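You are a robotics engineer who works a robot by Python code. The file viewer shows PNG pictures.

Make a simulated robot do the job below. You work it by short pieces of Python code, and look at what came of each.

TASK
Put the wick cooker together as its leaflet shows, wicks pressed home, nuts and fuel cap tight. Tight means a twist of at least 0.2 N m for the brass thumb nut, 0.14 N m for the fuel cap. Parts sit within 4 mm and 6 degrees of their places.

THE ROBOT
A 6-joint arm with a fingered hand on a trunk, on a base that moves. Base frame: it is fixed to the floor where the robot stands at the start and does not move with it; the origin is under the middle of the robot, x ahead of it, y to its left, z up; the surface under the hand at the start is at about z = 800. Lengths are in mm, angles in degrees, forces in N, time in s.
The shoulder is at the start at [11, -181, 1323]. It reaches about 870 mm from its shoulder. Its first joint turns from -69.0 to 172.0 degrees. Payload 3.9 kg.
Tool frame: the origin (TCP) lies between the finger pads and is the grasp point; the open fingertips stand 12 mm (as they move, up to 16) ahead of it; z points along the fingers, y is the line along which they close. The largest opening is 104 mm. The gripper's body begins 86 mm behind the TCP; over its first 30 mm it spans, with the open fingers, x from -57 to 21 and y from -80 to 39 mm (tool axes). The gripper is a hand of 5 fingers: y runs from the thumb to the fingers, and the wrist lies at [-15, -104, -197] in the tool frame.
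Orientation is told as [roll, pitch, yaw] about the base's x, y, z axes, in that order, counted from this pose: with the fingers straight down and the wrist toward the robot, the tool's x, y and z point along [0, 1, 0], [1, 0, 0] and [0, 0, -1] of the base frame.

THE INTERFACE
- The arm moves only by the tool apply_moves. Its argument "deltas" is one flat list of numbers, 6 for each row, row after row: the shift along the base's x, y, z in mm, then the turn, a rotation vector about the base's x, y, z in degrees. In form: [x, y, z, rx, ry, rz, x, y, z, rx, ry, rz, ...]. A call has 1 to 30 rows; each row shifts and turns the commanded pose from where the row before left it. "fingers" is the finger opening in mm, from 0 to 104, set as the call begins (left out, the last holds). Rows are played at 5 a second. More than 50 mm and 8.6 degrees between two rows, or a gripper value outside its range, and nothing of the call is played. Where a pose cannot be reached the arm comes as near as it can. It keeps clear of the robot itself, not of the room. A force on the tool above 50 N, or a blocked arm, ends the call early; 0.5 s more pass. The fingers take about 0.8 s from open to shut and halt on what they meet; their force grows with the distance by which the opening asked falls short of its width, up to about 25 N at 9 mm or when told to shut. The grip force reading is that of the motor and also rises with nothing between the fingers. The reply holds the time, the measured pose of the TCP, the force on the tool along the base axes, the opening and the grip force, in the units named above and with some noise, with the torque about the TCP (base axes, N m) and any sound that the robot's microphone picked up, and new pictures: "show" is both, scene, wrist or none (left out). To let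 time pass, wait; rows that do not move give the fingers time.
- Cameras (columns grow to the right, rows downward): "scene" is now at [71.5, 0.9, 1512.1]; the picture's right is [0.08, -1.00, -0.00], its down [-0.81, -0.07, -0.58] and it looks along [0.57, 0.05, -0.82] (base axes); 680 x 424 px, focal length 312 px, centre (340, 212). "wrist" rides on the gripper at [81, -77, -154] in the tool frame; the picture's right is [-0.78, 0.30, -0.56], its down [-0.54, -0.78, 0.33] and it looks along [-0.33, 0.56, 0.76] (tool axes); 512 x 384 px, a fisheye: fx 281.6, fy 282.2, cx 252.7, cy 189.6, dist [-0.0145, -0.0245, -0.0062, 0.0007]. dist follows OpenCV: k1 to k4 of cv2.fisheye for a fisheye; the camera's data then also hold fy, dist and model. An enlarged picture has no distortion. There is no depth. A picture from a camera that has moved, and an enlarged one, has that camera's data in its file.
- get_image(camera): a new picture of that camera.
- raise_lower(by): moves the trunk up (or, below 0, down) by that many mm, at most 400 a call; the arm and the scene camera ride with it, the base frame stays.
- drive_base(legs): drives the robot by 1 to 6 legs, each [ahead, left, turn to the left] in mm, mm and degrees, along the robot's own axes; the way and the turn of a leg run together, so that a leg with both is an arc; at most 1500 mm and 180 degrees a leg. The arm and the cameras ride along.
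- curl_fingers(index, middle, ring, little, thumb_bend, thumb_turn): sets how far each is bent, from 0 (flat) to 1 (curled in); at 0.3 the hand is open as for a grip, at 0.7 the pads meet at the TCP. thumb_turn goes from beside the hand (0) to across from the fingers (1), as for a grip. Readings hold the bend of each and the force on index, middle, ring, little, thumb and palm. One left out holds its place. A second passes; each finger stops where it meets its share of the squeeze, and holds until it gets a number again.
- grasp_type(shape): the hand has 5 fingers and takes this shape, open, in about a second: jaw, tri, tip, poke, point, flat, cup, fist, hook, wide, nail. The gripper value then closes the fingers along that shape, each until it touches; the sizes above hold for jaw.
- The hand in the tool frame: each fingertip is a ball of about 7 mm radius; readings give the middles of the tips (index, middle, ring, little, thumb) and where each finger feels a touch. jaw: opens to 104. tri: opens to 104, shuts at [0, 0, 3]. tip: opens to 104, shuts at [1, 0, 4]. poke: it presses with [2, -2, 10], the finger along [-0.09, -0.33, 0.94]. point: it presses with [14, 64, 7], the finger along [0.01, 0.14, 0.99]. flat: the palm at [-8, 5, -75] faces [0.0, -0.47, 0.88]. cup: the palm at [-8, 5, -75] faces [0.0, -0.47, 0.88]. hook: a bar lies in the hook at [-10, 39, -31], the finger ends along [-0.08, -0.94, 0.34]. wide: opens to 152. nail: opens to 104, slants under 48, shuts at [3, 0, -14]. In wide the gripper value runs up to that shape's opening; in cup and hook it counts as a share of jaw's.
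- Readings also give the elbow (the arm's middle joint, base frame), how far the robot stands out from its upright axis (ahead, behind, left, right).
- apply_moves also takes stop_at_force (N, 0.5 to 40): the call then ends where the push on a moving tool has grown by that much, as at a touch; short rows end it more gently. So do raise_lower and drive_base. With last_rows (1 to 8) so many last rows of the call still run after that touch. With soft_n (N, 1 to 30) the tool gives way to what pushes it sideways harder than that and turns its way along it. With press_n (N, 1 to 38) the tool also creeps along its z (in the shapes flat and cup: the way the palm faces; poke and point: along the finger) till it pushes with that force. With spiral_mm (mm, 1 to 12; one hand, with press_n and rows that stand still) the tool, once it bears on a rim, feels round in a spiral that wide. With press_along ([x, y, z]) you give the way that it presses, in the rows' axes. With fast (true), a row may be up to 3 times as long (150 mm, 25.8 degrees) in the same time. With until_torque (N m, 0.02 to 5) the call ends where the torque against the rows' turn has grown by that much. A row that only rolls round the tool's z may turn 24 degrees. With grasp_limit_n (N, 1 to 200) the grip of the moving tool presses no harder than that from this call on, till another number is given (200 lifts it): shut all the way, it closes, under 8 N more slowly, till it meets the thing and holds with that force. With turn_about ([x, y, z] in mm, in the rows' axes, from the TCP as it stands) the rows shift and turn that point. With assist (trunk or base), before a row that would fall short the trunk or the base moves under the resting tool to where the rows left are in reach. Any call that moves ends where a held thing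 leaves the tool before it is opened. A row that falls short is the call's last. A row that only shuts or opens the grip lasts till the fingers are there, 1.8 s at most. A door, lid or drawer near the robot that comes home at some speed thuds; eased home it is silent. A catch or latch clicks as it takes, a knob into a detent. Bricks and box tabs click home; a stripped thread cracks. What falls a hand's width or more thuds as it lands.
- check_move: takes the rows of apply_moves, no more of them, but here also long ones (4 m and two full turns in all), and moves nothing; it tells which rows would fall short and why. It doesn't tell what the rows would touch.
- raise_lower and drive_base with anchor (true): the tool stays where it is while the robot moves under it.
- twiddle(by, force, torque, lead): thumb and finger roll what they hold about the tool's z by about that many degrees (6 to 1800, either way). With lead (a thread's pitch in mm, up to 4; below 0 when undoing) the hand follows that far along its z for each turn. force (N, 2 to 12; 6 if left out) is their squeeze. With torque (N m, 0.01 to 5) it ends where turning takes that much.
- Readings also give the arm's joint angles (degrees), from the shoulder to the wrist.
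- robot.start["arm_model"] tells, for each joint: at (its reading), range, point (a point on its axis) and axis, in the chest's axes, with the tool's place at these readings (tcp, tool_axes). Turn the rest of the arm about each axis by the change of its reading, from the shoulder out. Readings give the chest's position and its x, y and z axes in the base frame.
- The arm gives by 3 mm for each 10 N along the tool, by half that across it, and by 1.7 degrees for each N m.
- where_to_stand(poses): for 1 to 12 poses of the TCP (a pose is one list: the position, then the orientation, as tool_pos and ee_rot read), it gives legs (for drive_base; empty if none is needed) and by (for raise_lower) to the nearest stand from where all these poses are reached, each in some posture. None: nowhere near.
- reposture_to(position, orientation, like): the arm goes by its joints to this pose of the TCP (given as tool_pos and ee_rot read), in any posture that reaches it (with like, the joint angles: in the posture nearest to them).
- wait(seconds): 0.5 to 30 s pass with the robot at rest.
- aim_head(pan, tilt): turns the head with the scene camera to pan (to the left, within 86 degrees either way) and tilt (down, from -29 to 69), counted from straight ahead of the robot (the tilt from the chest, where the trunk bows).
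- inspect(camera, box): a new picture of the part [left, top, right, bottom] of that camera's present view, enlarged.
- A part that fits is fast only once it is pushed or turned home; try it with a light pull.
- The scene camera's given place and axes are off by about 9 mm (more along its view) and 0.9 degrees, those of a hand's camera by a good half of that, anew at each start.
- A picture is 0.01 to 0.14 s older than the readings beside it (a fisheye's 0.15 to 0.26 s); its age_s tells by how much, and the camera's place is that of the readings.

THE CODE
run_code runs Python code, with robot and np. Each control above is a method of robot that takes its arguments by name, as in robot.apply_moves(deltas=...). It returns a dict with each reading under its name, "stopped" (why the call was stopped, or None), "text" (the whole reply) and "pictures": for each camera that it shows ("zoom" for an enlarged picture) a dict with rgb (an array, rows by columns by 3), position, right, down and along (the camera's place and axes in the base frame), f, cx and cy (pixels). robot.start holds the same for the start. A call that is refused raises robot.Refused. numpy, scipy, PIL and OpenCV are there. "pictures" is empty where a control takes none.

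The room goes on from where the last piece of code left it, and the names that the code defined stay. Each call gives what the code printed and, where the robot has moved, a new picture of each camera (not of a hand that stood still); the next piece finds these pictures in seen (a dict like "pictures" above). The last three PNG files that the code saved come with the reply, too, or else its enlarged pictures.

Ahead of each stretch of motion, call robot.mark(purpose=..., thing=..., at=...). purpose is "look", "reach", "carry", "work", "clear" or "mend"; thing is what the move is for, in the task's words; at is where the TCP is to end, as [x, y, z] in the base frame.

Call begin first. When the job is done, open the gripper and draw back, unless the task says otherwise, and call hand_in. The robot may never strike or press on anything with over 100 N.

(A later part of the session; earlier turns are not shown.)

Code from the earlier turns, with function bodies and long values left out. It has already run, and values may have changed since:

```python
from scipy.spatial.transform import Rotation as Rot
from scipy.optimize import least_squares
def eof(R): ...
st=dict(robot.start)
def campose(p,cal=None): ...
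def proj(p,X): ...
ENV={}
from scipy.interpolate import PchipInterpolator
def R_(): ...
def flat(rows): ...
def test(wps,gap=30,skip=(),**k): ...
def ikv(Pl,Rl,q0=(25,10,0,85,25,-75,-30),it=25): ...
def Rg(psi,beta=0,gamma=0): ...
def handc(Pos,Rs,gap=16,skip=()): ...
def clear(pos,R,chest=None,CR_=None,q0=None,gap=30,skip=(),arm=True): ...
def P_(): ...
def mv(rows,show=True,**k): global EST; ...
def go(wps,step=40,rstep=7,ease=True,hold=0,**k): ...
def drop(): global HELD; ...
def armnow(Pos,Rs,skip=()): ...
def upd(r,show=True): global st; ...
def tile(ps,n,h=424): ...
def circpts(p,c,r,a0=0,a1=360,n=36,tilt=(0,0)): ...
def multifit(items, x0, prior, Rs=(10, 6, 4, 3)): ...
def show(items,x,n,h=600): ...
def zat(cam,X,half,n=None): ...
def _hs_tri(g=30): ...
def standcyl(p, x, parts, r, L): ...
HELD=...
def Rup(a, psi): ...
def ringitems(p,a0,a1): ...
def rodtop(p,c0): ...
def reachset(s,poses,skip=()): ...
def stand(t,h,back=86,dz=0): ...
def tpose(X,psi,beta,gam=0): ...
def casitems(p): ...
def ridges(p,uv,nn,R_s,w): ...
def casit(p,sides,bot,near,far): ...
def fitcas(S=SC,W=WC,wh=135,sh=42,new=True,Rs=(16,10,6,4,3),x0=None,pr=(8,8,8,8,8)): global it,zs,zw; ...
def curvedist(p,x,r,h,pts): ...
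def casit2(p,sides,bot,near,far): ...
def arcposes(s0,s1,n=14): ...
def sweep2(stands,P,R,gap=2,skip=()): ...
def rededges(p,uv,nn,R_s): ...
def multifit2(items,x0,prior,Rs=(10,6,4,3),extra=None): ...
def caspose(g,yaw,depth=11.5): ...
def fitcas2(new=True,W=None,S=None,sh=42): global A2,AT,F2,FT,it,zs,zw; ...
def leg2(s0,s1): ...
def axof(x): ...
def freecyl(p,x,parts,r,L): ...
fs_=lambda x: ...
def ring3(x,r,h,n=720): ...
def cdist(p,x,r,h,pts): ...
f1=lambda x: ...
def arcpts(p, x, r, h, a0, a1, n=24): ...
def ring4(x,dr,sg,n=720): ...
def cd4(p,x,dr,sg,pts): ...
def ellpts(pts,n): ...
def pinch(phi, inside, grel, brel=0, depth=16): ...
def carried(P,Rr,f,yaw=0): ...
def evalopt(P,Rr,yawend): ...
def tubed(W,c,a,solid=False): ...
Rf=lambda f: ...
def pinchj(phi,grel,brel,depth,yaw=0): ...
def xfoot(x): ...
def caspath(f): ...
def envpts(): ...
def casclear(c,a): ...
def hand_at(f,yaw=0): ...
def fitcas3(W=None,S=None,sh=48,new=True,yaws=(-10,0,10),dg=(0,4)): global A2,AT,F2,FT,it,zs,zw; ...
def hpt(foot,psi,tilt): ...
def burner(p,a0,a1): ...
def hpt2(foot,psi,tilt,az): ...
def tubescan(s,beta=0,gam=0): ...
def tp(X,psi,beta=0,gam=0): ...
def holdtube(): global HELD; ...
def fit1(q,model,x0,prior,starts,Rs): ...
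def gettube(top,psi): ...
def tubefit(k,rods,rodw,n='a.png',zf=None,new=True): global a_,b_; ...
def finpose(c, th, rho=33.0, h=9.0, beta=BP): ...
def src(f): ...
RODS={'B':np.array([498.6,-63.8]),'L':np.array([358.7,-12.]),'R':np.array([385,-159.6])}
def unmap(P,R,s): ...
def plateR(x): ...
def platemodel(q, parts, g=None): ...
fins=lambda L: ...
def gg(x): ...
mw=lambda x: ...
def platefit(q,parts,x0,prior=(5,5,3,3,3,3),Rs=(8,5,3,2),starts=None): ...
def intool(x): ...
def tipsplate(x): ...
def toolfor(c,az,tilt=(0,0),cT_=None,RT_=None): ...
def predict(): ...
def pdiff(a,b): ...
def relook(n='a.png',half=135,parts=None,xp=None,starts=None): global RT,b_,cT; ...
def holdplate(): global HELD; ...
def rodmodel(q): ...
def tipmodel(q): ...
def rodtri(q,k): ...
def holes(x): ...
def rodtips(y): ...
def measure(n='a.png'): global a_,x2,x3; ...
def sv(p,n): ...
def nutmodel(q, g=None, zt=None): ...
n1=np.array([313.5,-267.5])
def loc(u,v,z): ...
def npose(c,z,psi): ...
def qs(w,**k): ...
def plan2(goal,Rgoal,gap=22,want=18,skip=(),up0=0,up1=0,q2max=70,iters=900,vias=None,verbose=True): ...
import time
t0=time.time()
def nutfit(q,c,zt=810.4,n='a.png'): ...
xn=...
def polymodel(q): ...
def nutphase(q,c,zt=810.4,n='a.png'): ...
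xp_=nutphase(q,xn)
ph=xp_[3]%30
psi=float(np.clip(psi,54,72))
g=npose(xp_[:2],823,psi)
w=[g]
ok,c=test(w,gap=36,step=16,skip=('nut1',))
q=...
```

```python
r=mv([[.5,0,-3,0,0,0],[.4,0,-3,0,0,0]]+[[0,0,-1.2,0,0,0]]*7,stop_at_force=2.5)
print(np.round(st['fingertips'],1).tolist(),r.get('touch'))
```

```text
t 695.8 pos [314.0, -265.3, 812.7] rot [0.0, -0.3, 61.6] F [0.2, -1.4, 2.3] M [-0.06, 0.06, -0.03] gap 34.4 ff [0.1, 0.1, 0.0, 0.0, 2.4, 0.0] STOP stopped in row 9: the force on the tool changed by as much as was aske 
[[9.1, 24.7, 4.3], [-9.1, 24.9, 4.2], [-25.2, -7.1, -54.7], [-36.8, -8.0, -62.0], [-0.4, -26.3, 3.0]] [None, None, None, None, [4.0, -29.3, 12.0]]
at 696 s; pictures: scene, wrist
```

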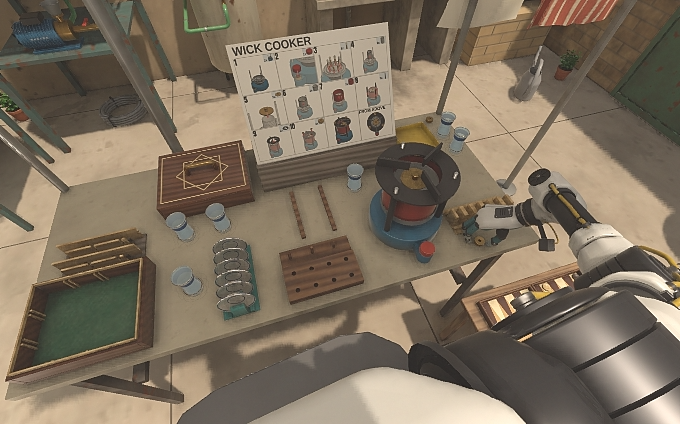

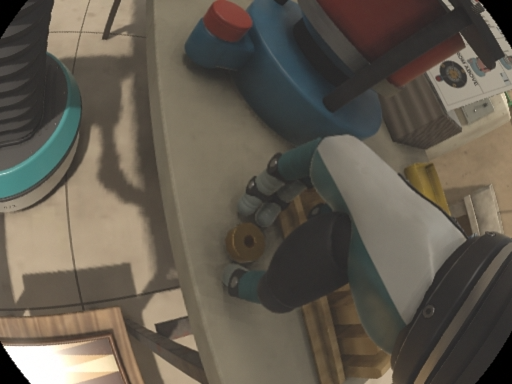

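```python
q=zat('wrist',[*xn,808],34);xn2=nutphase(q,xp_[:2],zt=811,n='b.png');t_=R_().T@(xn2[:3]-P_());print('nut in tool',t_.round(1))
d=R_()@[t_[0]-0,t_[1]-.6,0];d=np.clip(d,-2,2);print(d)
r=mv([[d[0],d[1],.2,0,0,0]]+[[0]*6]*5,fingers=0,grasp_limit_n=8)
print(np.round(st['fingertips'],1).tolist(),r.get('touch'))
```

```text
poly [ 317.  -264.3  811.     1.     0.    -0. ] 0.73
nut in tool [-2.1  2.3  1.7]
[2.  0.5 0. ]
t 697.5 pos [316.8, -265.9, 812.7] rot [0.0, -0.3, 61.6] F [-0.22, 0.03, 0.54] M [0.0, 0.0, 0.01] gap 19.6 ff [4.0, 2.9, 0.0, 0.1, 7.8, 0.0]  
[[8.8, 15.9, 3.5], [-9.0, 15.6, 3.0], [-25.2, -7.5, -61.6], [-36.1, -7.9, -66.8], [-0.4, -17.8, 3.4]] [[6.8, 12.3, 4.1], [-6.7, 10.7, 3.6], None, None, [1.5, -13.0, 3.7]]
at 698 s; pictures: scene, wrist, b.png
```

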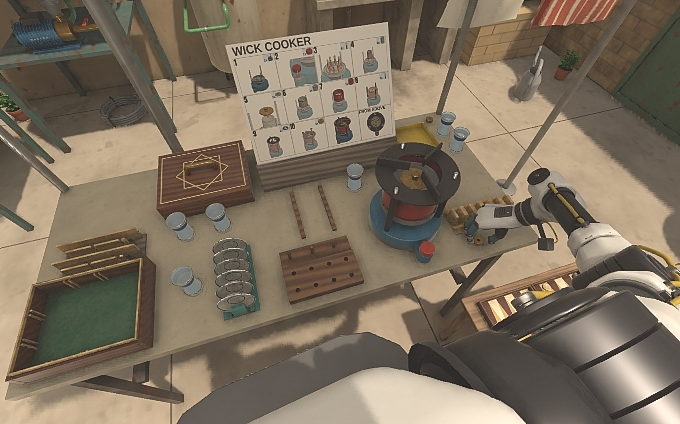

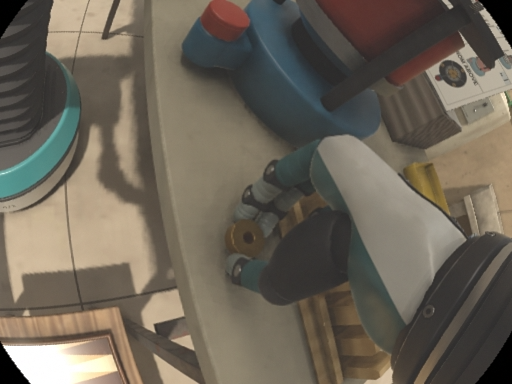

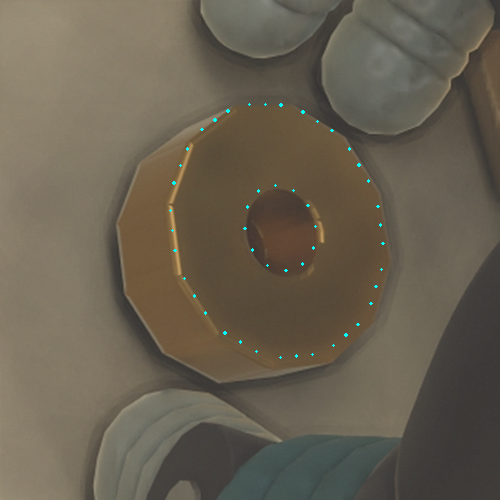

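```python
robot.mark(purpose='carry',thing='brass thumb nut',at=[*map(float,RODS['B']),1036.])
ENV.pop('nut1',None)
r=mv([[0,0,3,0,0,0],[0,0,6,0,0,0],[0,0,6,0,0,0]]+[[0]*6]*2)
print(np.round(st['fingertips'],1).tolist(),r.get('touch'))
NG=dict(a=13.15,h=10.1,b=4.4)
def nutfull(q,a0=0,a1=360,skipaz=()):
    # top polygon, bore and the visible bottom edges; x: cx,cy,top z,phase,tilt x,tilt y
    def m(x):
        Rm=plateR(x);o,_=campose(q);Q=[];T=[];ph=x[3]
        for k in range(12):
            a=np.radians(30*k);az=(m.ph0+30*k)%360;n=np.array([np.cos(np.radians(az)),np.sin(np.radians(az)),0])
            hid=any(abs((az-s+180)%360-180)<wd for s,wd in skipaz)
            vis=n@(o-m.c0)/np.linalg.norm(o-m.c0)>.17
            for s in(-2.2,0,2.2):
                if not hid: Q.append([NG['a']*np.cos(a)-s*np.sin(a),NG['a']*np.sin(a)+s*np.cos(a),0]);T.append([-np.sin(a),np.cos(a),0])
                if vis and not hid: Q.append([NG['a']*np.cos(a)-s*np.sin(a),NG['a']*np.sin(a)+s*np.cos(a),-NG['h']]);T.append([-np.sin(a),np.cos(a),0])
            Q.append([NG['b']*np.cos(a),NG['b']*np.sin(a),0]);T.append([-np.sin(a),np.cos(a),0])
        Q=np.array(Q)@Rm.T+np.array(x[:3]);T=np.array(T)@Rm.T;uv=proj(q,Q);tg=proj(q,Q+.2*T)-uv;nn=np.c_[tg[:,1],-tg[:,0]];return uv,nn/np.linalg.norm(nn,axis=1)[:,None]
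    return m
def nutpose(q,x0,prior=(3,3,3,30,8,8),skipaz=(),phases=(0,10,20),offs=((0,0),),Rs=(12,8,5,3)):
    best=None
    for ph in phases:
      for o in offs:
        m=nutfull(q,skipaz=skipaz);x=np.array(x0,float);x[3]+=ph;x[:2]+=o;m.ph0=x[3];m.c0=x[:3].copy()
        x,e=multifit([(q,m)],x,prior,Rs)
        if best is None or e<best[1]: best=(x,e,m)
    return best
def inhand(n='a.png',ph=None,zt=2.0):
    c=P_()+R_()@[0,.3,zt];psi=eof(R_())[2];q=zat('wrist',c-[0,0,4],28)
    x,e,m=nutpose(q,[*c,psi%30 if ph is None else ph,0,0],skipaz=[(psi+180,20),(psi,35)]);show([(q,m)],x,n,600)
    print('nut',x.round(1),round(e,2),'in tool',(R_().T@(x[:3]-P_())).round(1),'axis',np.degrees(R_().T@plateR(x)[:,2])[:2].round(1));return x,q
xh,q=inhand()
q2=zat('scene',P_()-[0,0,6],9);tile([q2,q],'b.png',500)
```

```text
t 698.7 pos [316.3, -267.1, 827.9] rot [0.0, -0.3, 61.6] F [-0.08, -0.19, -0.73] M [-0.04, -0.04, -0.02] gap 19.6 ff [4.0, 3.0, 0.1, 0.0, 7.3, 0.0]  
[[8.8, 15.9, 3.5], [-9.0, 15.6, 3.0], [-24.8, -3.6, -66.2], [-37.2, -5.8, -71.3], [-0.4, -17.8, 3.4]] [[6.4, 12.2, 3.8], [-7.5, 11.0, 3.4], None, None, [0.8, -13.4, 2.9]]
nut [ 317.  -263.5  827.7    3.1    0.7    0.7] 0.79 in tool [0.5 2.4 0.2] axis [-0.9 -0. ]
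at 699 s; pictures: scene, wrist, a.png, b.png
```

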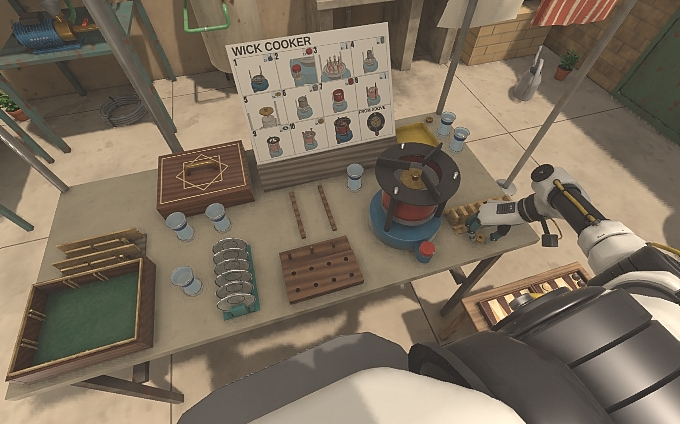

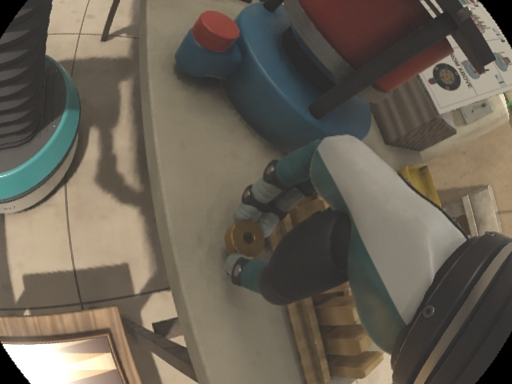

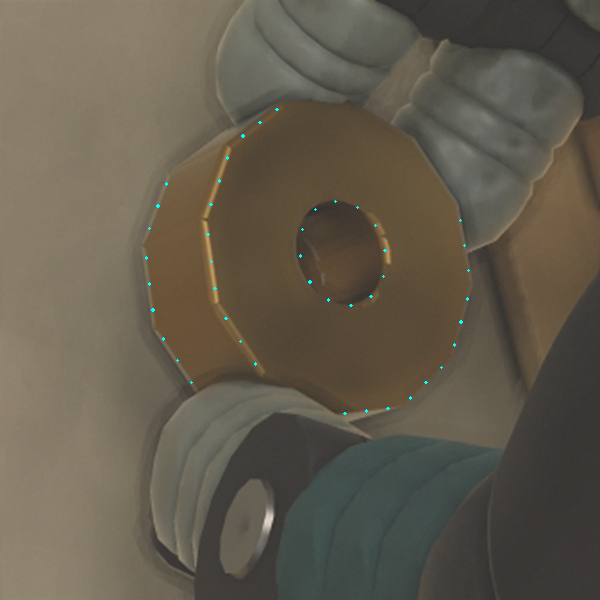

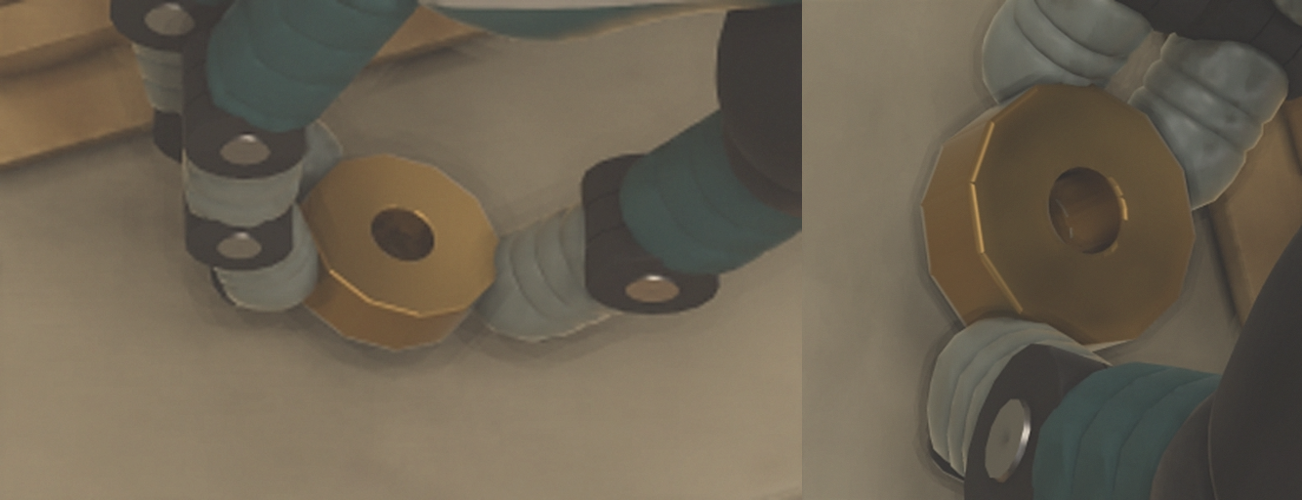

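```python
def holdnut():
    global HELD
    t=np.linspace(0,2*np.pi,8,endpoint=False);HELD=np.c_[9*np.cos(t),9*np.sin(t),0*t+7.5,0*t+4.5]
holdnut()
NW=np.array([.5,2.2,.5])   # nut top centre in the tool frame as the hand camera sees it
rodw=holes([413.9,-77.2,1026,10,0,0]);print(rodw.round(1))
def overrod(c,z,psi,off=None): Rr=Rg(psi);off=NW if off is None else off;return np.r_[c[:2],z]-Rr@[off[0],off[1],0],Rr
g=overrod(rodw[0],1046,78)
w=plan2(*g,gap=22,up0=25,up1=0,iters=450,vias=[([385,-225,1020],Rg(66,14,-8)),([462,-130,1068],Rg(72,10,-6))]);print(test(w,gap=22,step=34));qs(w,step=34)
```

```text
[[ 499.1  -62.2 1026. ]
 [ 358.3  -10.9 1026. ]
 [ 384.3 -158.5 1026. ]]
14.8 {'L': np.float64(11.7), 'hand': 16, 'arm': 124, 'e': np.float64(0.0), 'q2': 69, 'q5': (-102, -63), 'body': 281} [([316.0, -266.0, 853.0], [0.0, -0.0, 62.0]), ([395.0, -221.0, 1023.0], [12.0, -9.0, 65.0]), ([459.0, -132.0, 1071.0], [5.0, -11.0, 75.0]), ([499.0, -64.0, 1046.0], [0.0, 0.0, 78.0])]
14 rows; every row is in reach ; clear [(8, 'rodB', 'hand65'), (17, 'rodB', 'hand66'), (20, 'fin2', 'hand34'), (20, 'plate', 'hand1')] q [  45.   36.    0.   65.   64. -102.  -67.]
(True, 8)
[ 316. -266.  844.] [ 0. -0. 62.] [ -5.  60.   0.  62. 104. -65. -87.] 0.0 (22, 'toast', 'hand14')
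[ 319. -265.  877.] [ 1. -1. 62.] [-10.  66.   0.  68. 111. -63. -84.] 0.0 (35, 'toast', 'hand10')
[ 327. -261.  909.] [ 2. -2. 62.] [ -9.  69.   0.  68. 114. -66. -82.] 0.0 (52, 'toast', 'hand10')
[ 339. -255.  938.] [ 5. -4. 62.] [ -4.  70.   0.  67. 115. -72. -79.] 0.0 (44, 'plate', 'hand16')
[ 354. -247.  967.] [ 8. -6. 63.] [  5.  68.   0.  64. 112. -80. -76.] 0.0 (34, 'plate', 'hand16')
[ 371. -237.  993.] [10. -8. 64.] [ 15.  65.   0.  60. 107. -88. -73.] 0.0 (25, 'plate', 'hand5')
[ 390. -224. 1017.] [12. -9. 65.] [ 24.  62.   0.  56. 101. -95. -71.] 0.0 (20, 'plate', 'hand1')
[ 408. -207. 1038.] [ 11. -10.  66.] [ 30.  59.   0.  57.  97. -98. -69.] 0.0 (20, 'plate', 'hand10')
[ 425. -184. 1054.] [  9. -10.  69.] [  34.   57.    0.   59.   95. -100.  -68.] 0.0 (31, 'plate', 'hand68')
[ 442. -158. 1066.] [  7. -11.  72.] [  37.   54.    0.   61.   92. -101.  -67.] 0.0 (22, 'fin2', 'hand10')
[ 460. -131. 1071.] [  5. -11.  75.] [  41.   50.    0.   61.   87. -102.  -67.] 0.0 (21, 'fin2', 'hand69')
[ 477. -103. 1066.] [ 3. -8. 76.] [  43.   45.    0.   62.   79. -102.  -67.] 0.0 (20, 'fin2', 'hand34')
[ 492.  -77. 1054.] [ 1. -3. 78.] [  44.   39.    0.   64.   69. -102.  -67.] 0.0 (17, 'rodB', 'hand66')
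[ 499.  -64. 1046.] [ 0.  0. 78.] [  45.   36.    0.   65.   64. -102.  -67.] 0.0 (8, 'rodB', 'hand65')
at 699 s; pictures: scene, wrist
```

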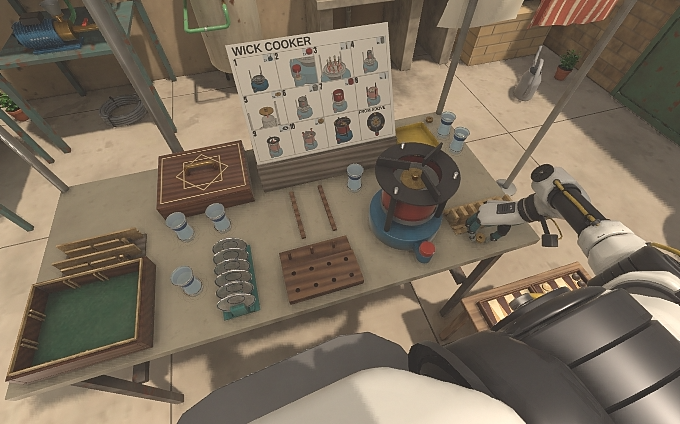

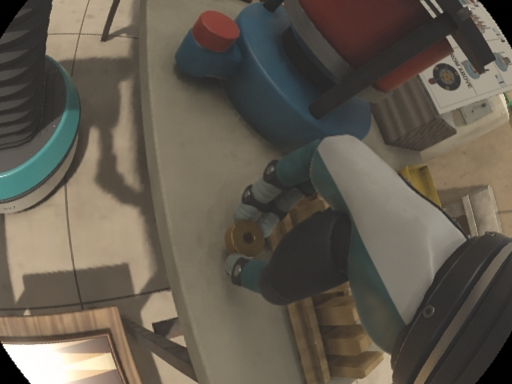

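```python
g=overrod(rodw[0],1062,78);w=[w[0],(w[1][0]+[0,-3,2],w[1][1]),(w[2][0]+[0,0,4],w[2][1]),g]
ok,c=test(w,gap=22,step=32)
def rodfit(q,c0,zt,vis=15):
    def m(y):
        u1,n1=standcyl(q,[y[0],y[1],y[2]-15,0,0],[('side',1,2,12.5),('side',-1,2,12.5)],4,25);u2,n2=circpts(q,y[:3],3,n=16)
        return np.r_[u1,u2],np.r_[n1,n2]
    x,e=fit1(q,m,[*c0[:2],zt],[6,6,.05],[[a,b,0] for a in(-2,0,2) for b in(-2,0,2)],(14,9,5,3));return x,e,m
def nutrod(k,n='a.png'):
    global qs_,qw_
    psi=eof(R_())[2];c=P_()+R_()@NW;mid=(c+rodw[k])/2-[0,0,8]
    qs_=zat('scene',mid,14);qw_=zat('wrist',mid,42);its=[];obs=[]
    for q,dz in((qs_,np.array([2.5,-2,-2.5])),(qw_,np.zeros(3))):
        x,e,m=nutpose(q,[*(c+dz),psi%30,0,0],prior=(4,4,.05,30,3,3),skipaz=[(psi+180,20),(psi,35)],phases=(0,15),offs=((0,0),(2,0),(-2,0),(0,2),(0,-2)))
        y,er,mr=rodfit(q,rodw[k]+dz,rodw[k][2]+dz[2])
        its+=[(q,(lambda m,v:lambda _:m(v))(m,x)),(q,(lambda m,v:lambda _:m(v))(mr,y))];obs.append((q,x[:3],y))
        print(q['cam'],'nut',x.round(1),round(e,2),'rod',y.round(1),round(er,2),'off',(x[:3]-y).round(1))
    def g(D): return np.concatenate([(proj(q,Y+D)-proj(q,X))/np.linalg.norm(proj(q,X+np.array(q['right']))-proj(q,X)) for q,X,Y in obs])
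    s=least_squares(g,[0,0,25.]);show(its,0,n,600);print('offset',s.x.round(1),'res',s.fun.round(1),'tcp',P_().round(1));return s.x
if ok and c>10:
    go(w,step=32,hold=3);print(np.round(st['fingertips'],1).tolist());off=nutrod(0)
```

```text
15 rows; every row is in reach ; clear [(21, 'plate', 'hand0'), (22, 'toast', 'hand14'), (24, 'plate', 'hand3'), (24, 'rodB', 'hand65')] q [  46.   36.    0.   66.   64. -103.  -66.]
t 703.2 pos [500.3, -63.9, 1061.2] rot [-0.2, 0.4, 77.7] F [-0.13, 0.01, -0.4] M [0.0, -0.01, 0.0] gap 19.1 ff [4.3, 3.2, 0.1, 0.0, 7.1, 0.0]  
[[8.8, 15.9, 3.5], [-7.0, 15.7, 3.7], [-24.8, -3.6, -66.2], [-37.2, -5.8, -71.3], [-0.4, -17.8, 3.4]]
scene nut [ 503.2  -63.3 1058.5   20.6   -1.7   -0.8] 0.23 rod [ 500.5  -63.4 1023.5] 0.4 off [ 2.7  0.1 35. ]
wrist nut [ 499.5  -62.5 1061.1   20.    -1.5    0.4] 0.43 rod [ 496.4  -64.3 1026. ] 0.06 off [ 3.1  1.8 35.1]
offset [ 1.7  0.9 36.6] res [-0.3 -0.4 -0.5  0.2] tcp [ 499.8  -64.1 1061.6]
at 703 s; pictures: scene, wrist, a.png
```

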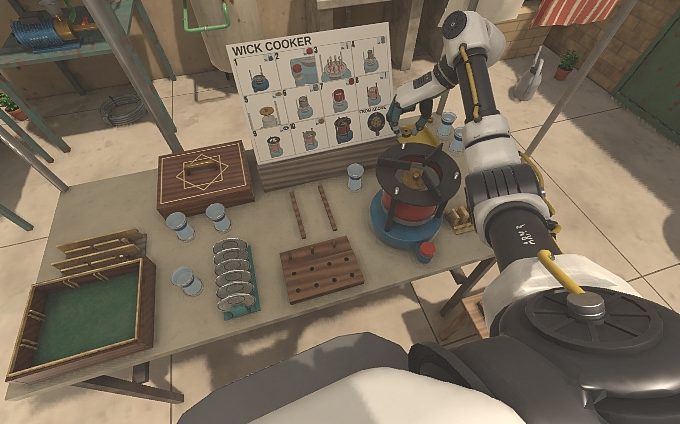

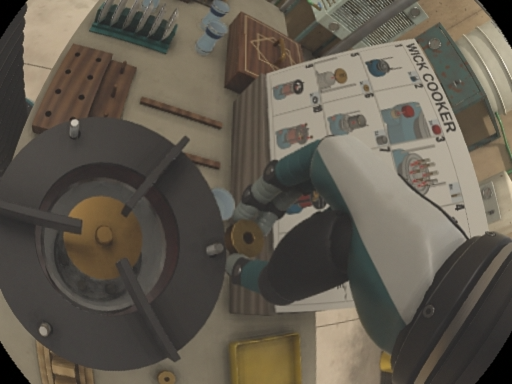

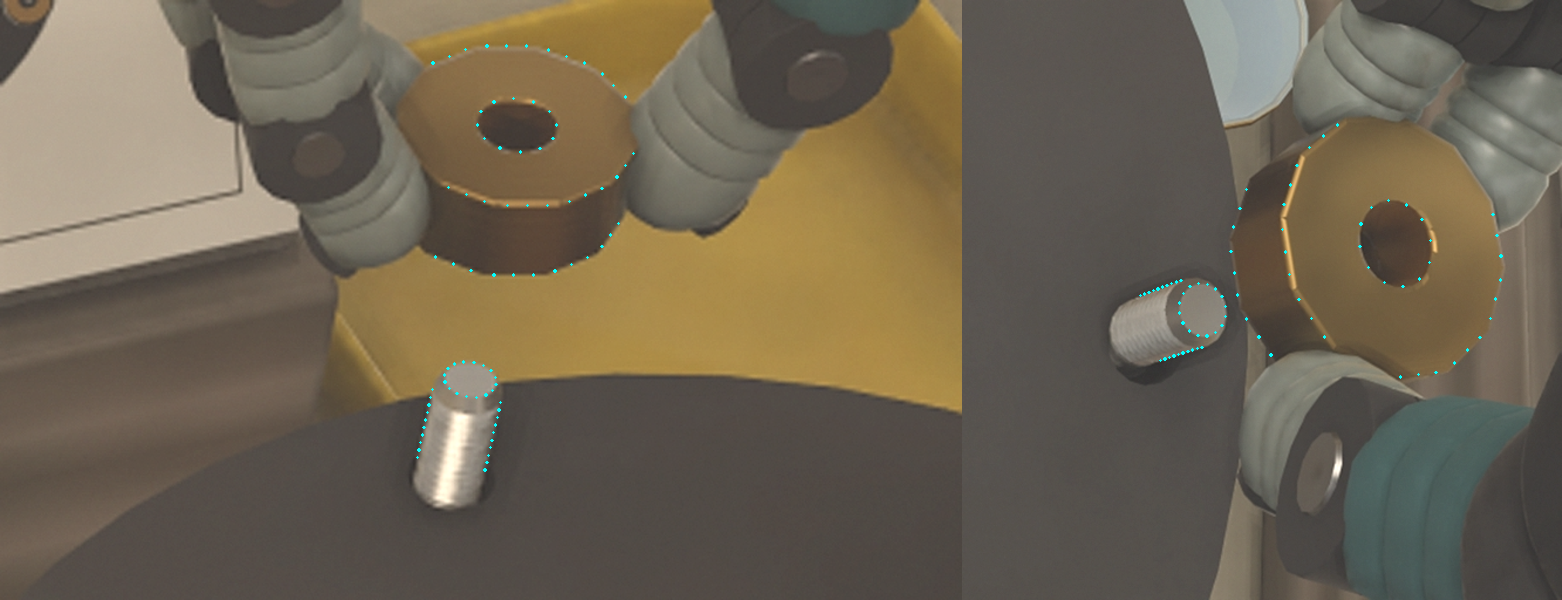

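```python
rodS=np.array([500.5,-63.4,1023.5]);rodW=np.array([496.4,-64.3,1026.])
go([(P_()+[-2.2,-.9,-21.5],Rot.from_euler('x',1,degrees=True).as_matrix()@R_())],step=8,hold=2)
def nutlow(rS,rW,n='a.png',zt=None):
    # rod tips hidden: use the rod's foot in the scene picture and the remembered tip in both
    psi=eof(R_())[2];c=P_()+R_()@NW;mid=c-[0,0,12]
    qs_=zat('scene',mid+[2.5,-2,-2.5],11);qw_=zat('wrist',mid,36);its=[];obs=[];xs=[]
    for q,dz,Y in((qs_,np.array([3.5,-.8,-2.6]),rS),(qw_,np.zeros(3),rW)):
        x,e,m=nutpose(q,[*(c+dz),psi%30,0,0],prior=(4,4,.05,30,3,3),skipaz=[(psi+180,20),(psi,35)],phases=(0,15),offs=((0,0),(2,0),(-2,0),(0,2),(0,-2)))
        mr=(lambda q,Y:lambda _:standcyl(q,[Y[0],Y[1],Y[2]-15,0,0],[('side',1,0,12.5),('side',-1,0,12.5),('arc',0,-80,80)],4,25))(q,Y)
        its+=[(q,(lambda m,v:lambda _:m(v))(m,x)),(q,mr)];obs.append((q,x[:3],Y));xs.append(x)
        print(q['cam'],'nut',x.round(1),round(e,2),'off',(x[:3]-Y).round(1))
    def g(D): return np.concatenate([(proj(q,Y+D)-proj(q,X))/np.linalg.norm(proj(q,X+np.array(q['right']))-proj(q,X)) for q,X,Y in obs])
    s=least_squares(g,[0,0,15.]);show(its,0,n,600);print('offset',s.x.round(1),'res',s.fun.round(1),'tcp',P_().round(1));return s.x,xs
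off,_=nutlow(rodS,rodW)
```

```text
t 704.5 pos [498.1, -64.6, 1039.8] rot [0.1, -0.4, 77.6] F [0.24, 0.0, -0.47] M [-0.02, -0.04, 0.0] gap 18.9 ff [4.3, 2.9, 0.1, 0.1, 7.3, 0.1]  
scene nut [ 500.8  -64.1 1036.9   18.9   -0.8   -0.7] 0.32 off [ 0.3 -0.7 13.4]
wrist nut [ 499.5  -61.  1039.5   33.9   -0.2    0.9] 0.33 off [ 3.1  3.3 13.5]
offset [-0.6  1.  16.5] res [-0.9 -1.6 -1.7  0.5] tcp [ 497.8  -64.9 1040. ]
at 705 s; pictures: scene, wrist, a.png
```

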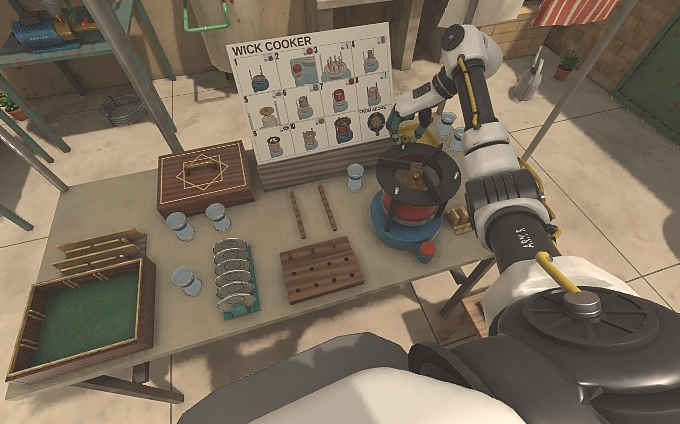

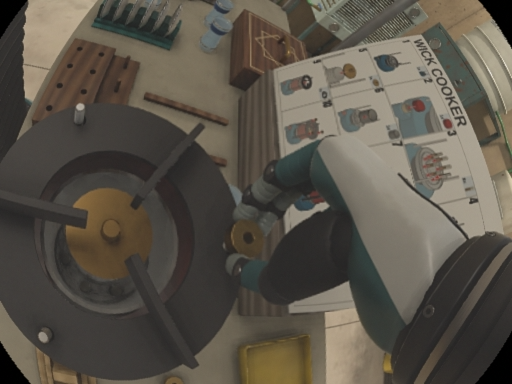

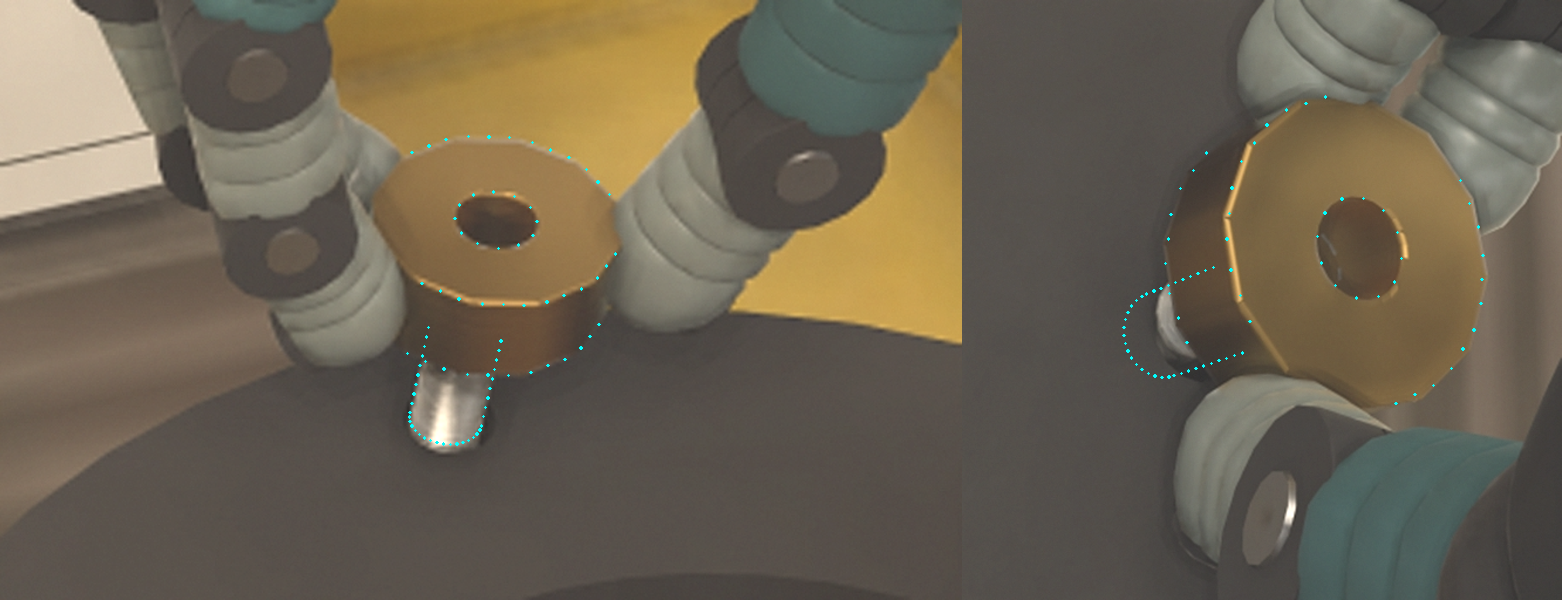

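```python
r=mv([[0,.1,-1.2,0,0,0]]*2+[[0,0,-1,0,0,0]]*10,stop_at_force=2.2)
print(np.round(st['fingertips'],1).tolist());off,xs=nutlow(rodS,rodW)
```

```text
t 706.8 pos [498.8, -64.5, 1033.1] rot [0.0, -0.3, 77.6] F [1.8, -1.7, 0.9] M [0.01, -0.01, 0.0] gap 18.9 ff [3.9, 3.4, 0.1, 0.0, 8.1, 0.0] STOP stopped in row 9: the force on the tool changed by as much as was aske 
[[8.8, 15.9, 3.5], [-8.6, 15.5, 3.1], [-24.8, -3.6, -66.2], [-37.2, -5.8, -71.3], [0.3, -18.9, 3.0]]
scene nut [ 502.   -64.2 1030.    18.8   -1.    -3.8] 0.28 off [ 1.5 -0.8  6.5]
wrist nut [ 498.2  -60.9 1032.6   28.2   -0.6   -3.1] 0.71 off [1.8 3.4 6.6]
offset [-1.6  1.3 10.6] res [-0.5 -0.8 -0.9  0.3] tcp [ 498.8  -64.5 1033.1]
at 707 s; pictures: scene, wrist, a.png
```

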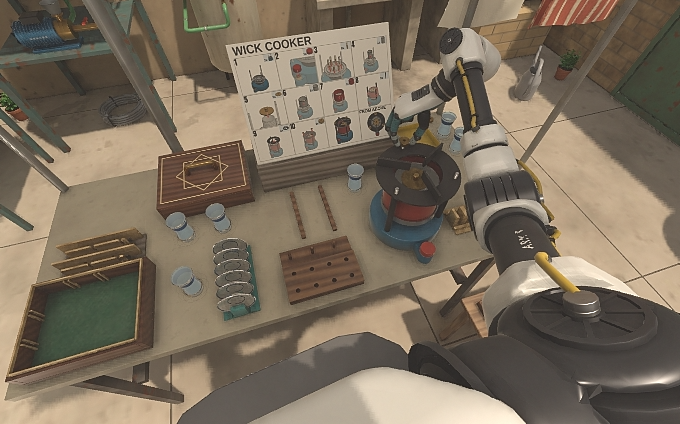

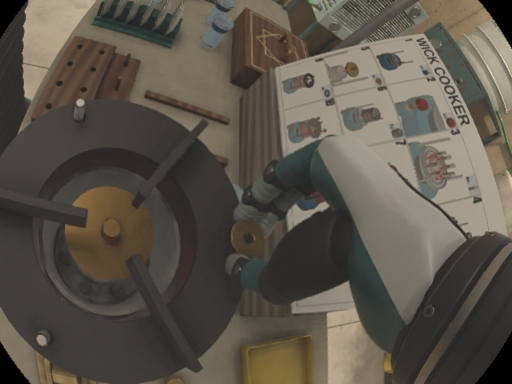

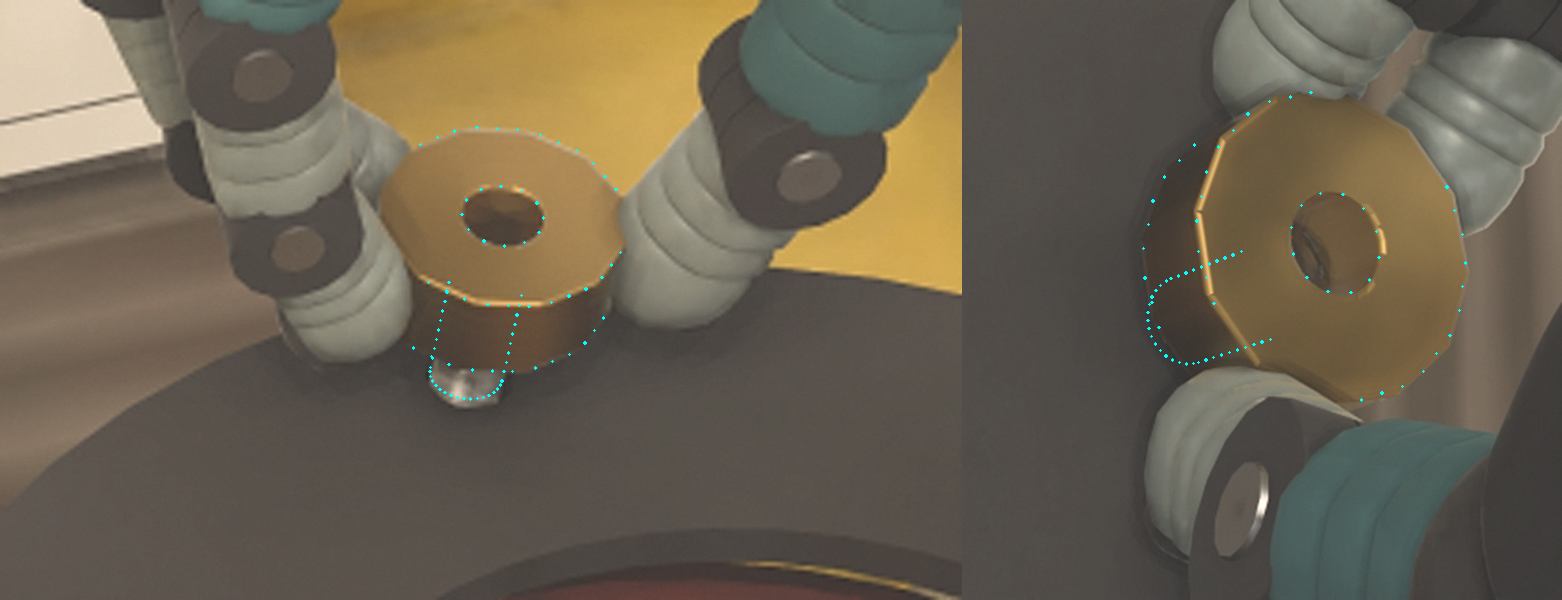

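```python
robot.mark(purpose='work',thing='brass thumb nut',at=[499.,-65.,1022.])
r=mv([[.7,-.7,-.3,0,0,0]]+[[0]*6]*2)
r=mv([[0,0,-.8,0,0,0]]*8,stop_at_force=2.5)
print(np.round(st['fingertips'],1).tolist());off,xs=nutlow(rodS,rodW)
```

```text
t 707.6 pos [499.2, -64.5, 1033.2] rot [0.2, -1.0, 77.6] F [0.63, -0.05, -0.14] M [-0.01, -0.02, 0.01] gap 18.6 ff [4.8, 3.0, 0.0, 0.1, 7.8, 0.0]  
t 709.9 pos [498.7, -64.8, 1027.1] rot [0.2, -1.0, 77.6] F [1.2, -0.6, -1.6] M [0.01, -0.01, 0.01] gap 19.2 ff [4.4, 3.6, 0.0, 0.1, 7.9, 0.0] STOP stopped in row 8: the force on the tool changed by as much as was aske 
[[8.8, 15.9, 3.5], [-9.5, 16.5, 4.1], [-24.8, -3.6, -66.2], [-37.2, -5.8, -71.3], [1.0, -18.4, 2.8]]
scene nut [ 502.9  -64.5 1024.    21.5   -0.4   -0.9] 0.26 off [ 2.4 -1.1  0.5]
wrist nut [ 499.5  -61.6 1026.7   33.3    0.2   -0. ] 0.59 off [3.1 2.7 0.7]
offset [-0.1  0.7  4.1] res [-0.5 -0.9 -1.   0.3] tcp [ 498.7  -64.8 1027.1]
at 710 s; pictures: scene, wrist, a.png
```

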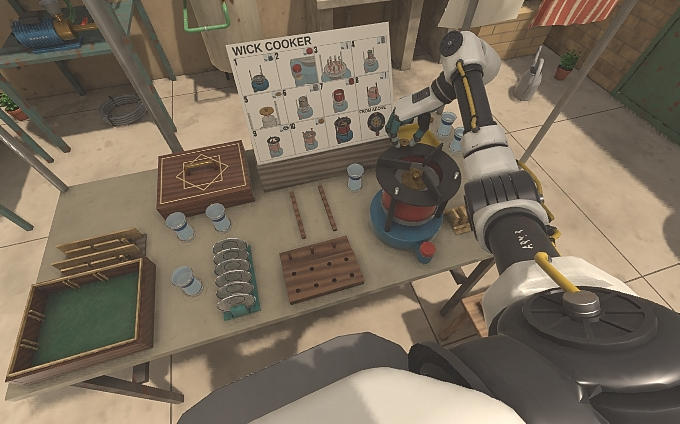

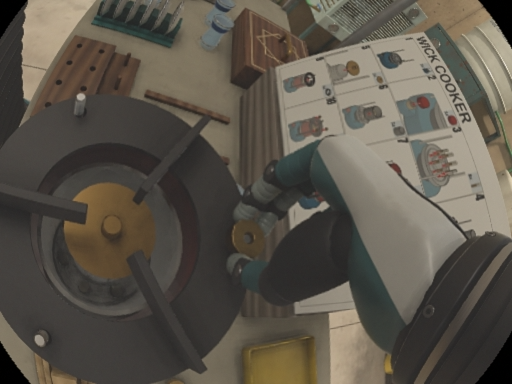

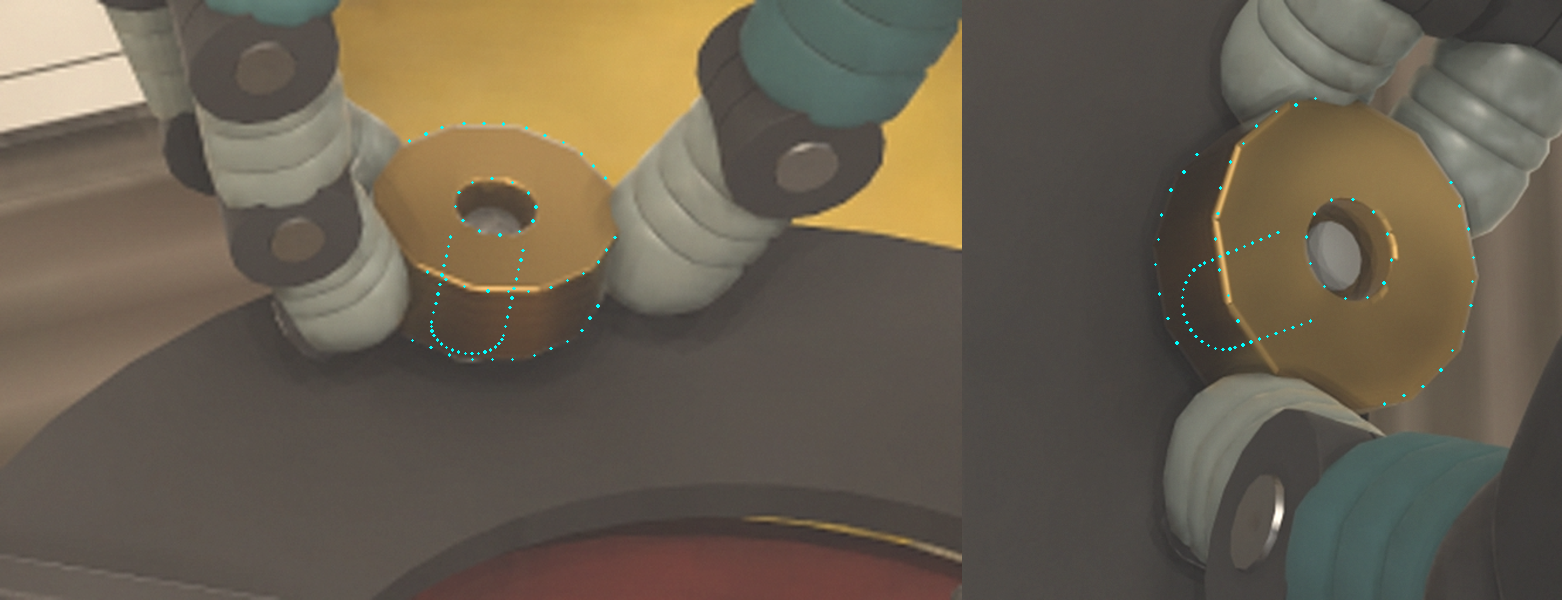

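```python
r=mv([[.3,-.2,-.8,0,0,0]]+[[0,0,-.8,0,0,0]]*8,stop_at_force=3)
r2=upd(robot.wait(seconds=.5))
print(np.round(st['fingertips'],1).tolist(),r2.get('touch'));off,xs=nutlow(rodS,rodW)
```

```text
t 711.3 pos [498.9, -64.9, 1026.6] rot [0.2, -1.0, 77.7] F [2.0, 2.2, 1.5] M [0.05, -0.01, 0.02] gap 20.0 ff [5.1, 4.5, 0.1, 0.1, 7.6, 0.0] STOP stopped in row 5: the force on the tool changed by as much as was aske 
t 711.8 pos [498.9, -65.0, 1026.6] rot [0.2, -1.0, 77.7] F [1.69, 1.65, 0.33] M [0.04, -0.01, 0.03] gap 20.0 ff [5.2, 4.5, 0.0, 0.0, 7.5, 0.0]  
[[8.8, 15.9, 3.5], [-8.8, 16.5, 3.1], [-24.8, -3.6, -66.2], [-37.2, -5.8, -71.3], [0.8, -17.6, 3.0]] [[6.7, 11.6, 4.1], [-7.1, 10.8, 3.3], None, None, [0.1, -12.5, 2.8]]
scene nut [ 503.5  -64.8 1023.5   20.6   -0.7   -1.1] 0.29 off [ 3.  -1.4  0. ]
wrist nut [ 498.5  -62.5 1028.3   20.9    0.4    0.1] 0.19 off [2.1 1.8 2.3]
offset [0.  0.6 4. ] res [-0.4 -0.8 -0.9  0.3] tcp [ 498.9  -64.9 1026.6]
at 712 s; pictures: scene, wrist, a.png
```

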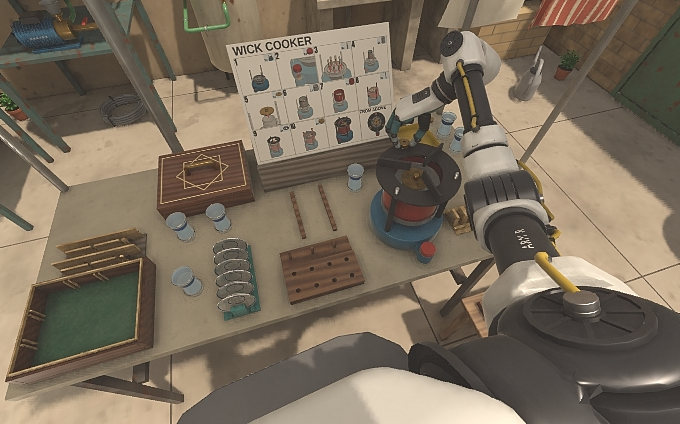

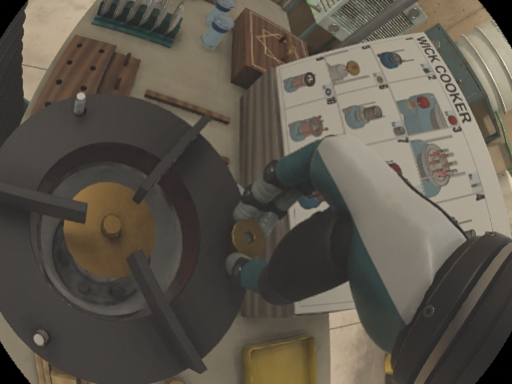

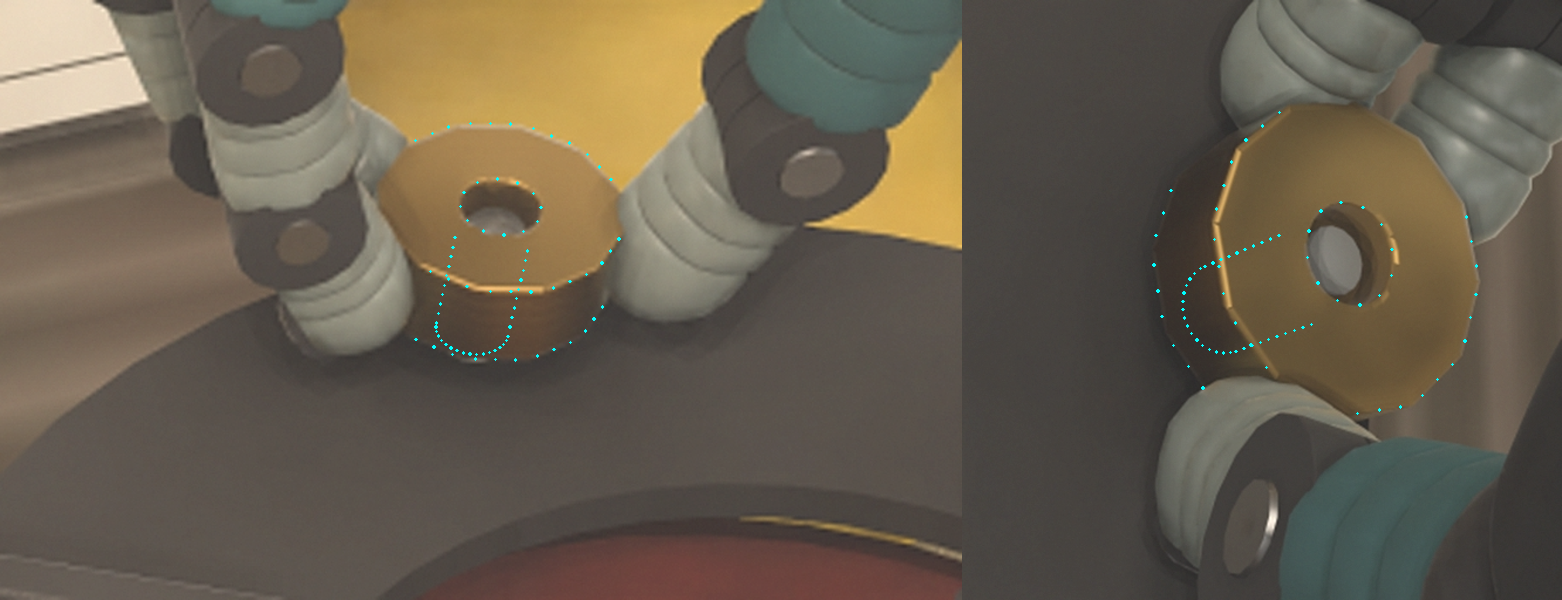

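```python
drop()
def yawtest(p0,p1,gap=22,z=None):
    P=P_().copy();
    if z: P[2]=z
    ps_=np.linspace(p0,p1,17);Rs=np.array([Rg(p) for p in ps_]);Ps=np.tile(P,(len(ps_),1))
    sk=('plate','rodB','rodL','rodR','tubeB','tubeL','tubeR')
    print('hand',handc(Ps,Rs,gap,sk).round().tolist());q=st['joint angles'];out=[]
    for p,R in zip(Ps,Rs):
        c,q,e=clear(p,R,q0=q,gap=gap,skip=sk);out.append((c[0][0],c[0][1],c[0][2],q.round().astype(int).tolist()))
    for p,o in list(zip(ps_,out))[::2]: print(round(p),o)
yawtest(78,-82)
rows=[[0,0,-.035,0,0,-10]]*16
print(robot.check_move(deltas=flat(np.array(rows)))['text'][:300]);print(st["joints allow a turn about the tool's z of"])
```

```text
hand [24.0, 23.0, 22.0, 22.0, 22.0, 22.0, 22.0, 22.0, 22.0, 22.0, 22.0, 22.0, 22.0, 23.0, 24.0, 25.0, 24.0]
78 (24, 'casing', 'hand34', [44, 35, 0, 63, 63, -100, -69])
58 (22, 'casing', 'hand34', [33, 39, 0, 78, 63, -89, -46])
38 (22, 'casing', 'hand34', [26, 39, 0, 89, 53, -80, -22])
18 (22, 'casing', 'hand34', [22, 36, 0, 95, 37, -79, 0])
-2 (22, 'casing', 'hand34', [22, 29, 0, 96, 19, -82, 18])
-22 (22, 'casing', 'hand34', [25, 22, 0, 94, 1, -88, 33])
-42 (22, 'casing', 'hand34', [29, 16, 0, 87, -14, -93, 48])
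-62 (24, 'casing', 'hand34', [34, 12, 0, 78, -25, -99, 64])
-82 (24, 'casing', 'hand10', [41, 10, 0, 67, -30, -106, 81])
every row is in reach
fingertips at the last pose, as now bent (base frame): [[510.0, -79.0, 1023.0], [492.0, -82.0, 1024.0], [473.0, -63.0, 1092.0], [461.0, -63.0, 1097.0], [497.0, -47.0, 1023.0]]
[210.0, -20.0]
at 712 s; pictures: scene, wrist
```

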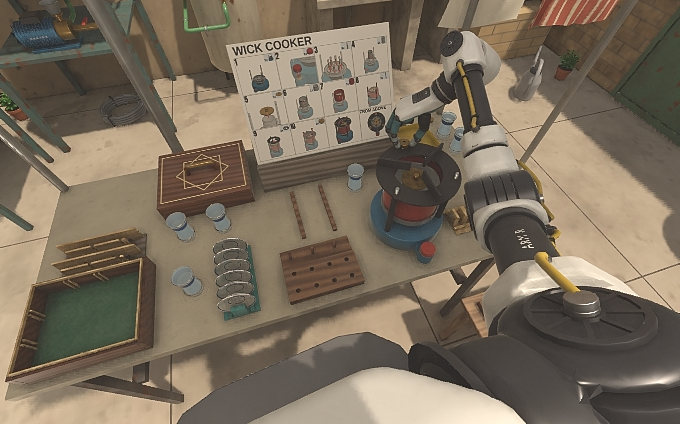

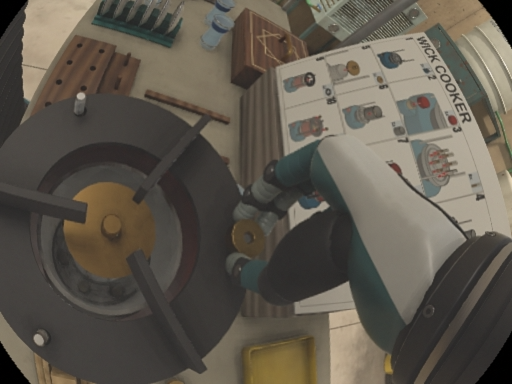

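```python
def depth(n='a.png',t0=None):
    # rod tip height over the nut's top, from the hand camera alone
    psi=eof(R_())[2];c=P_()+R_()@[.4,2.2,-1.];q=zat('wrist',c,26)
    x,e,m=nutpose(q,[*c,psi%30,0,0],prior=(4,4,2,30,.5,.5),skipaz=[(psi+180,20),(psi,35)],phases=(0,10,20))
    mt=lambda y:circpts(q,[x[0],x[1],x[2]+y[0]],3,n=20)
    y,er=fit1(q,mt,[depth.last if t0 is None else t0],[3],[[d] for d in(-1,0,1,2)],(14,9,5,3))
    show([(q,lambda _:m(x)),(q,lambda _:mt(y))],0,n,600);depth.last=y[0];depth.x=x
    print('nut',x.round(1),round(e,2),'in tool',(R_().T@(x[:3]-P_())).round(1),'tip over nut',round(y[0],2),round(er,2));return y[0]
depth('b.png',-2.3)
r=mv([[.3,.3,-.05,0,0,-4]]+[[0,0,-.05,0,0,-8.5]]*17+[[0,0,0,0,0,-3]],soft_n=2,until_torque=.12)
print(r['text'][:200]);print(np.round(st['fingertips'],1).tolist());depth()
```

```text
nut [ 498.5  -62.4 1028.3   20.7    0.2    0.1] 0.31 in tool [ 1.   2.3 -1.6] tip over nut -2.71 0.33
t 716.0 pos [497.1, -64.4, 1026.5] rot [0.3, -0.5, -74.0] F [1.9, 2.3, 1.1] M [0.0, 0.01, 0.04] gap 18.4 ff [4.5, 3.0, 0.0, 0.0, 8.2, 0.1]  
clock: 716.0
tool_pos: [497.1, -64.4, 1026.5]
ee_rot: [0.3, -0.5, -74.0]
wrist_force: [1.9, 2.3, 1.1]
moment: [0.0, 0.01, 0.04]
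finger_gap: 18.4
gripper_force: 8.4
shape: tri
bend: [0.63, 0.64, 1.0, 1
[[8.8, 15.0, 4.0], [-8.8, 16.5, 3.1], [-24.8, -3.6, -66.2], [-37.2, -5.8, -71.3], [0.8, -19.0, 2.8]]
nut [ 497.9  -64.7 1029.1   32.1    0.2    0.5] 0.98 in tool [ 0.7  0.6 -2.6] tip over nut -2.89 1.03
at 716 s; pictures: scene, wrist, b.png, a.png
```

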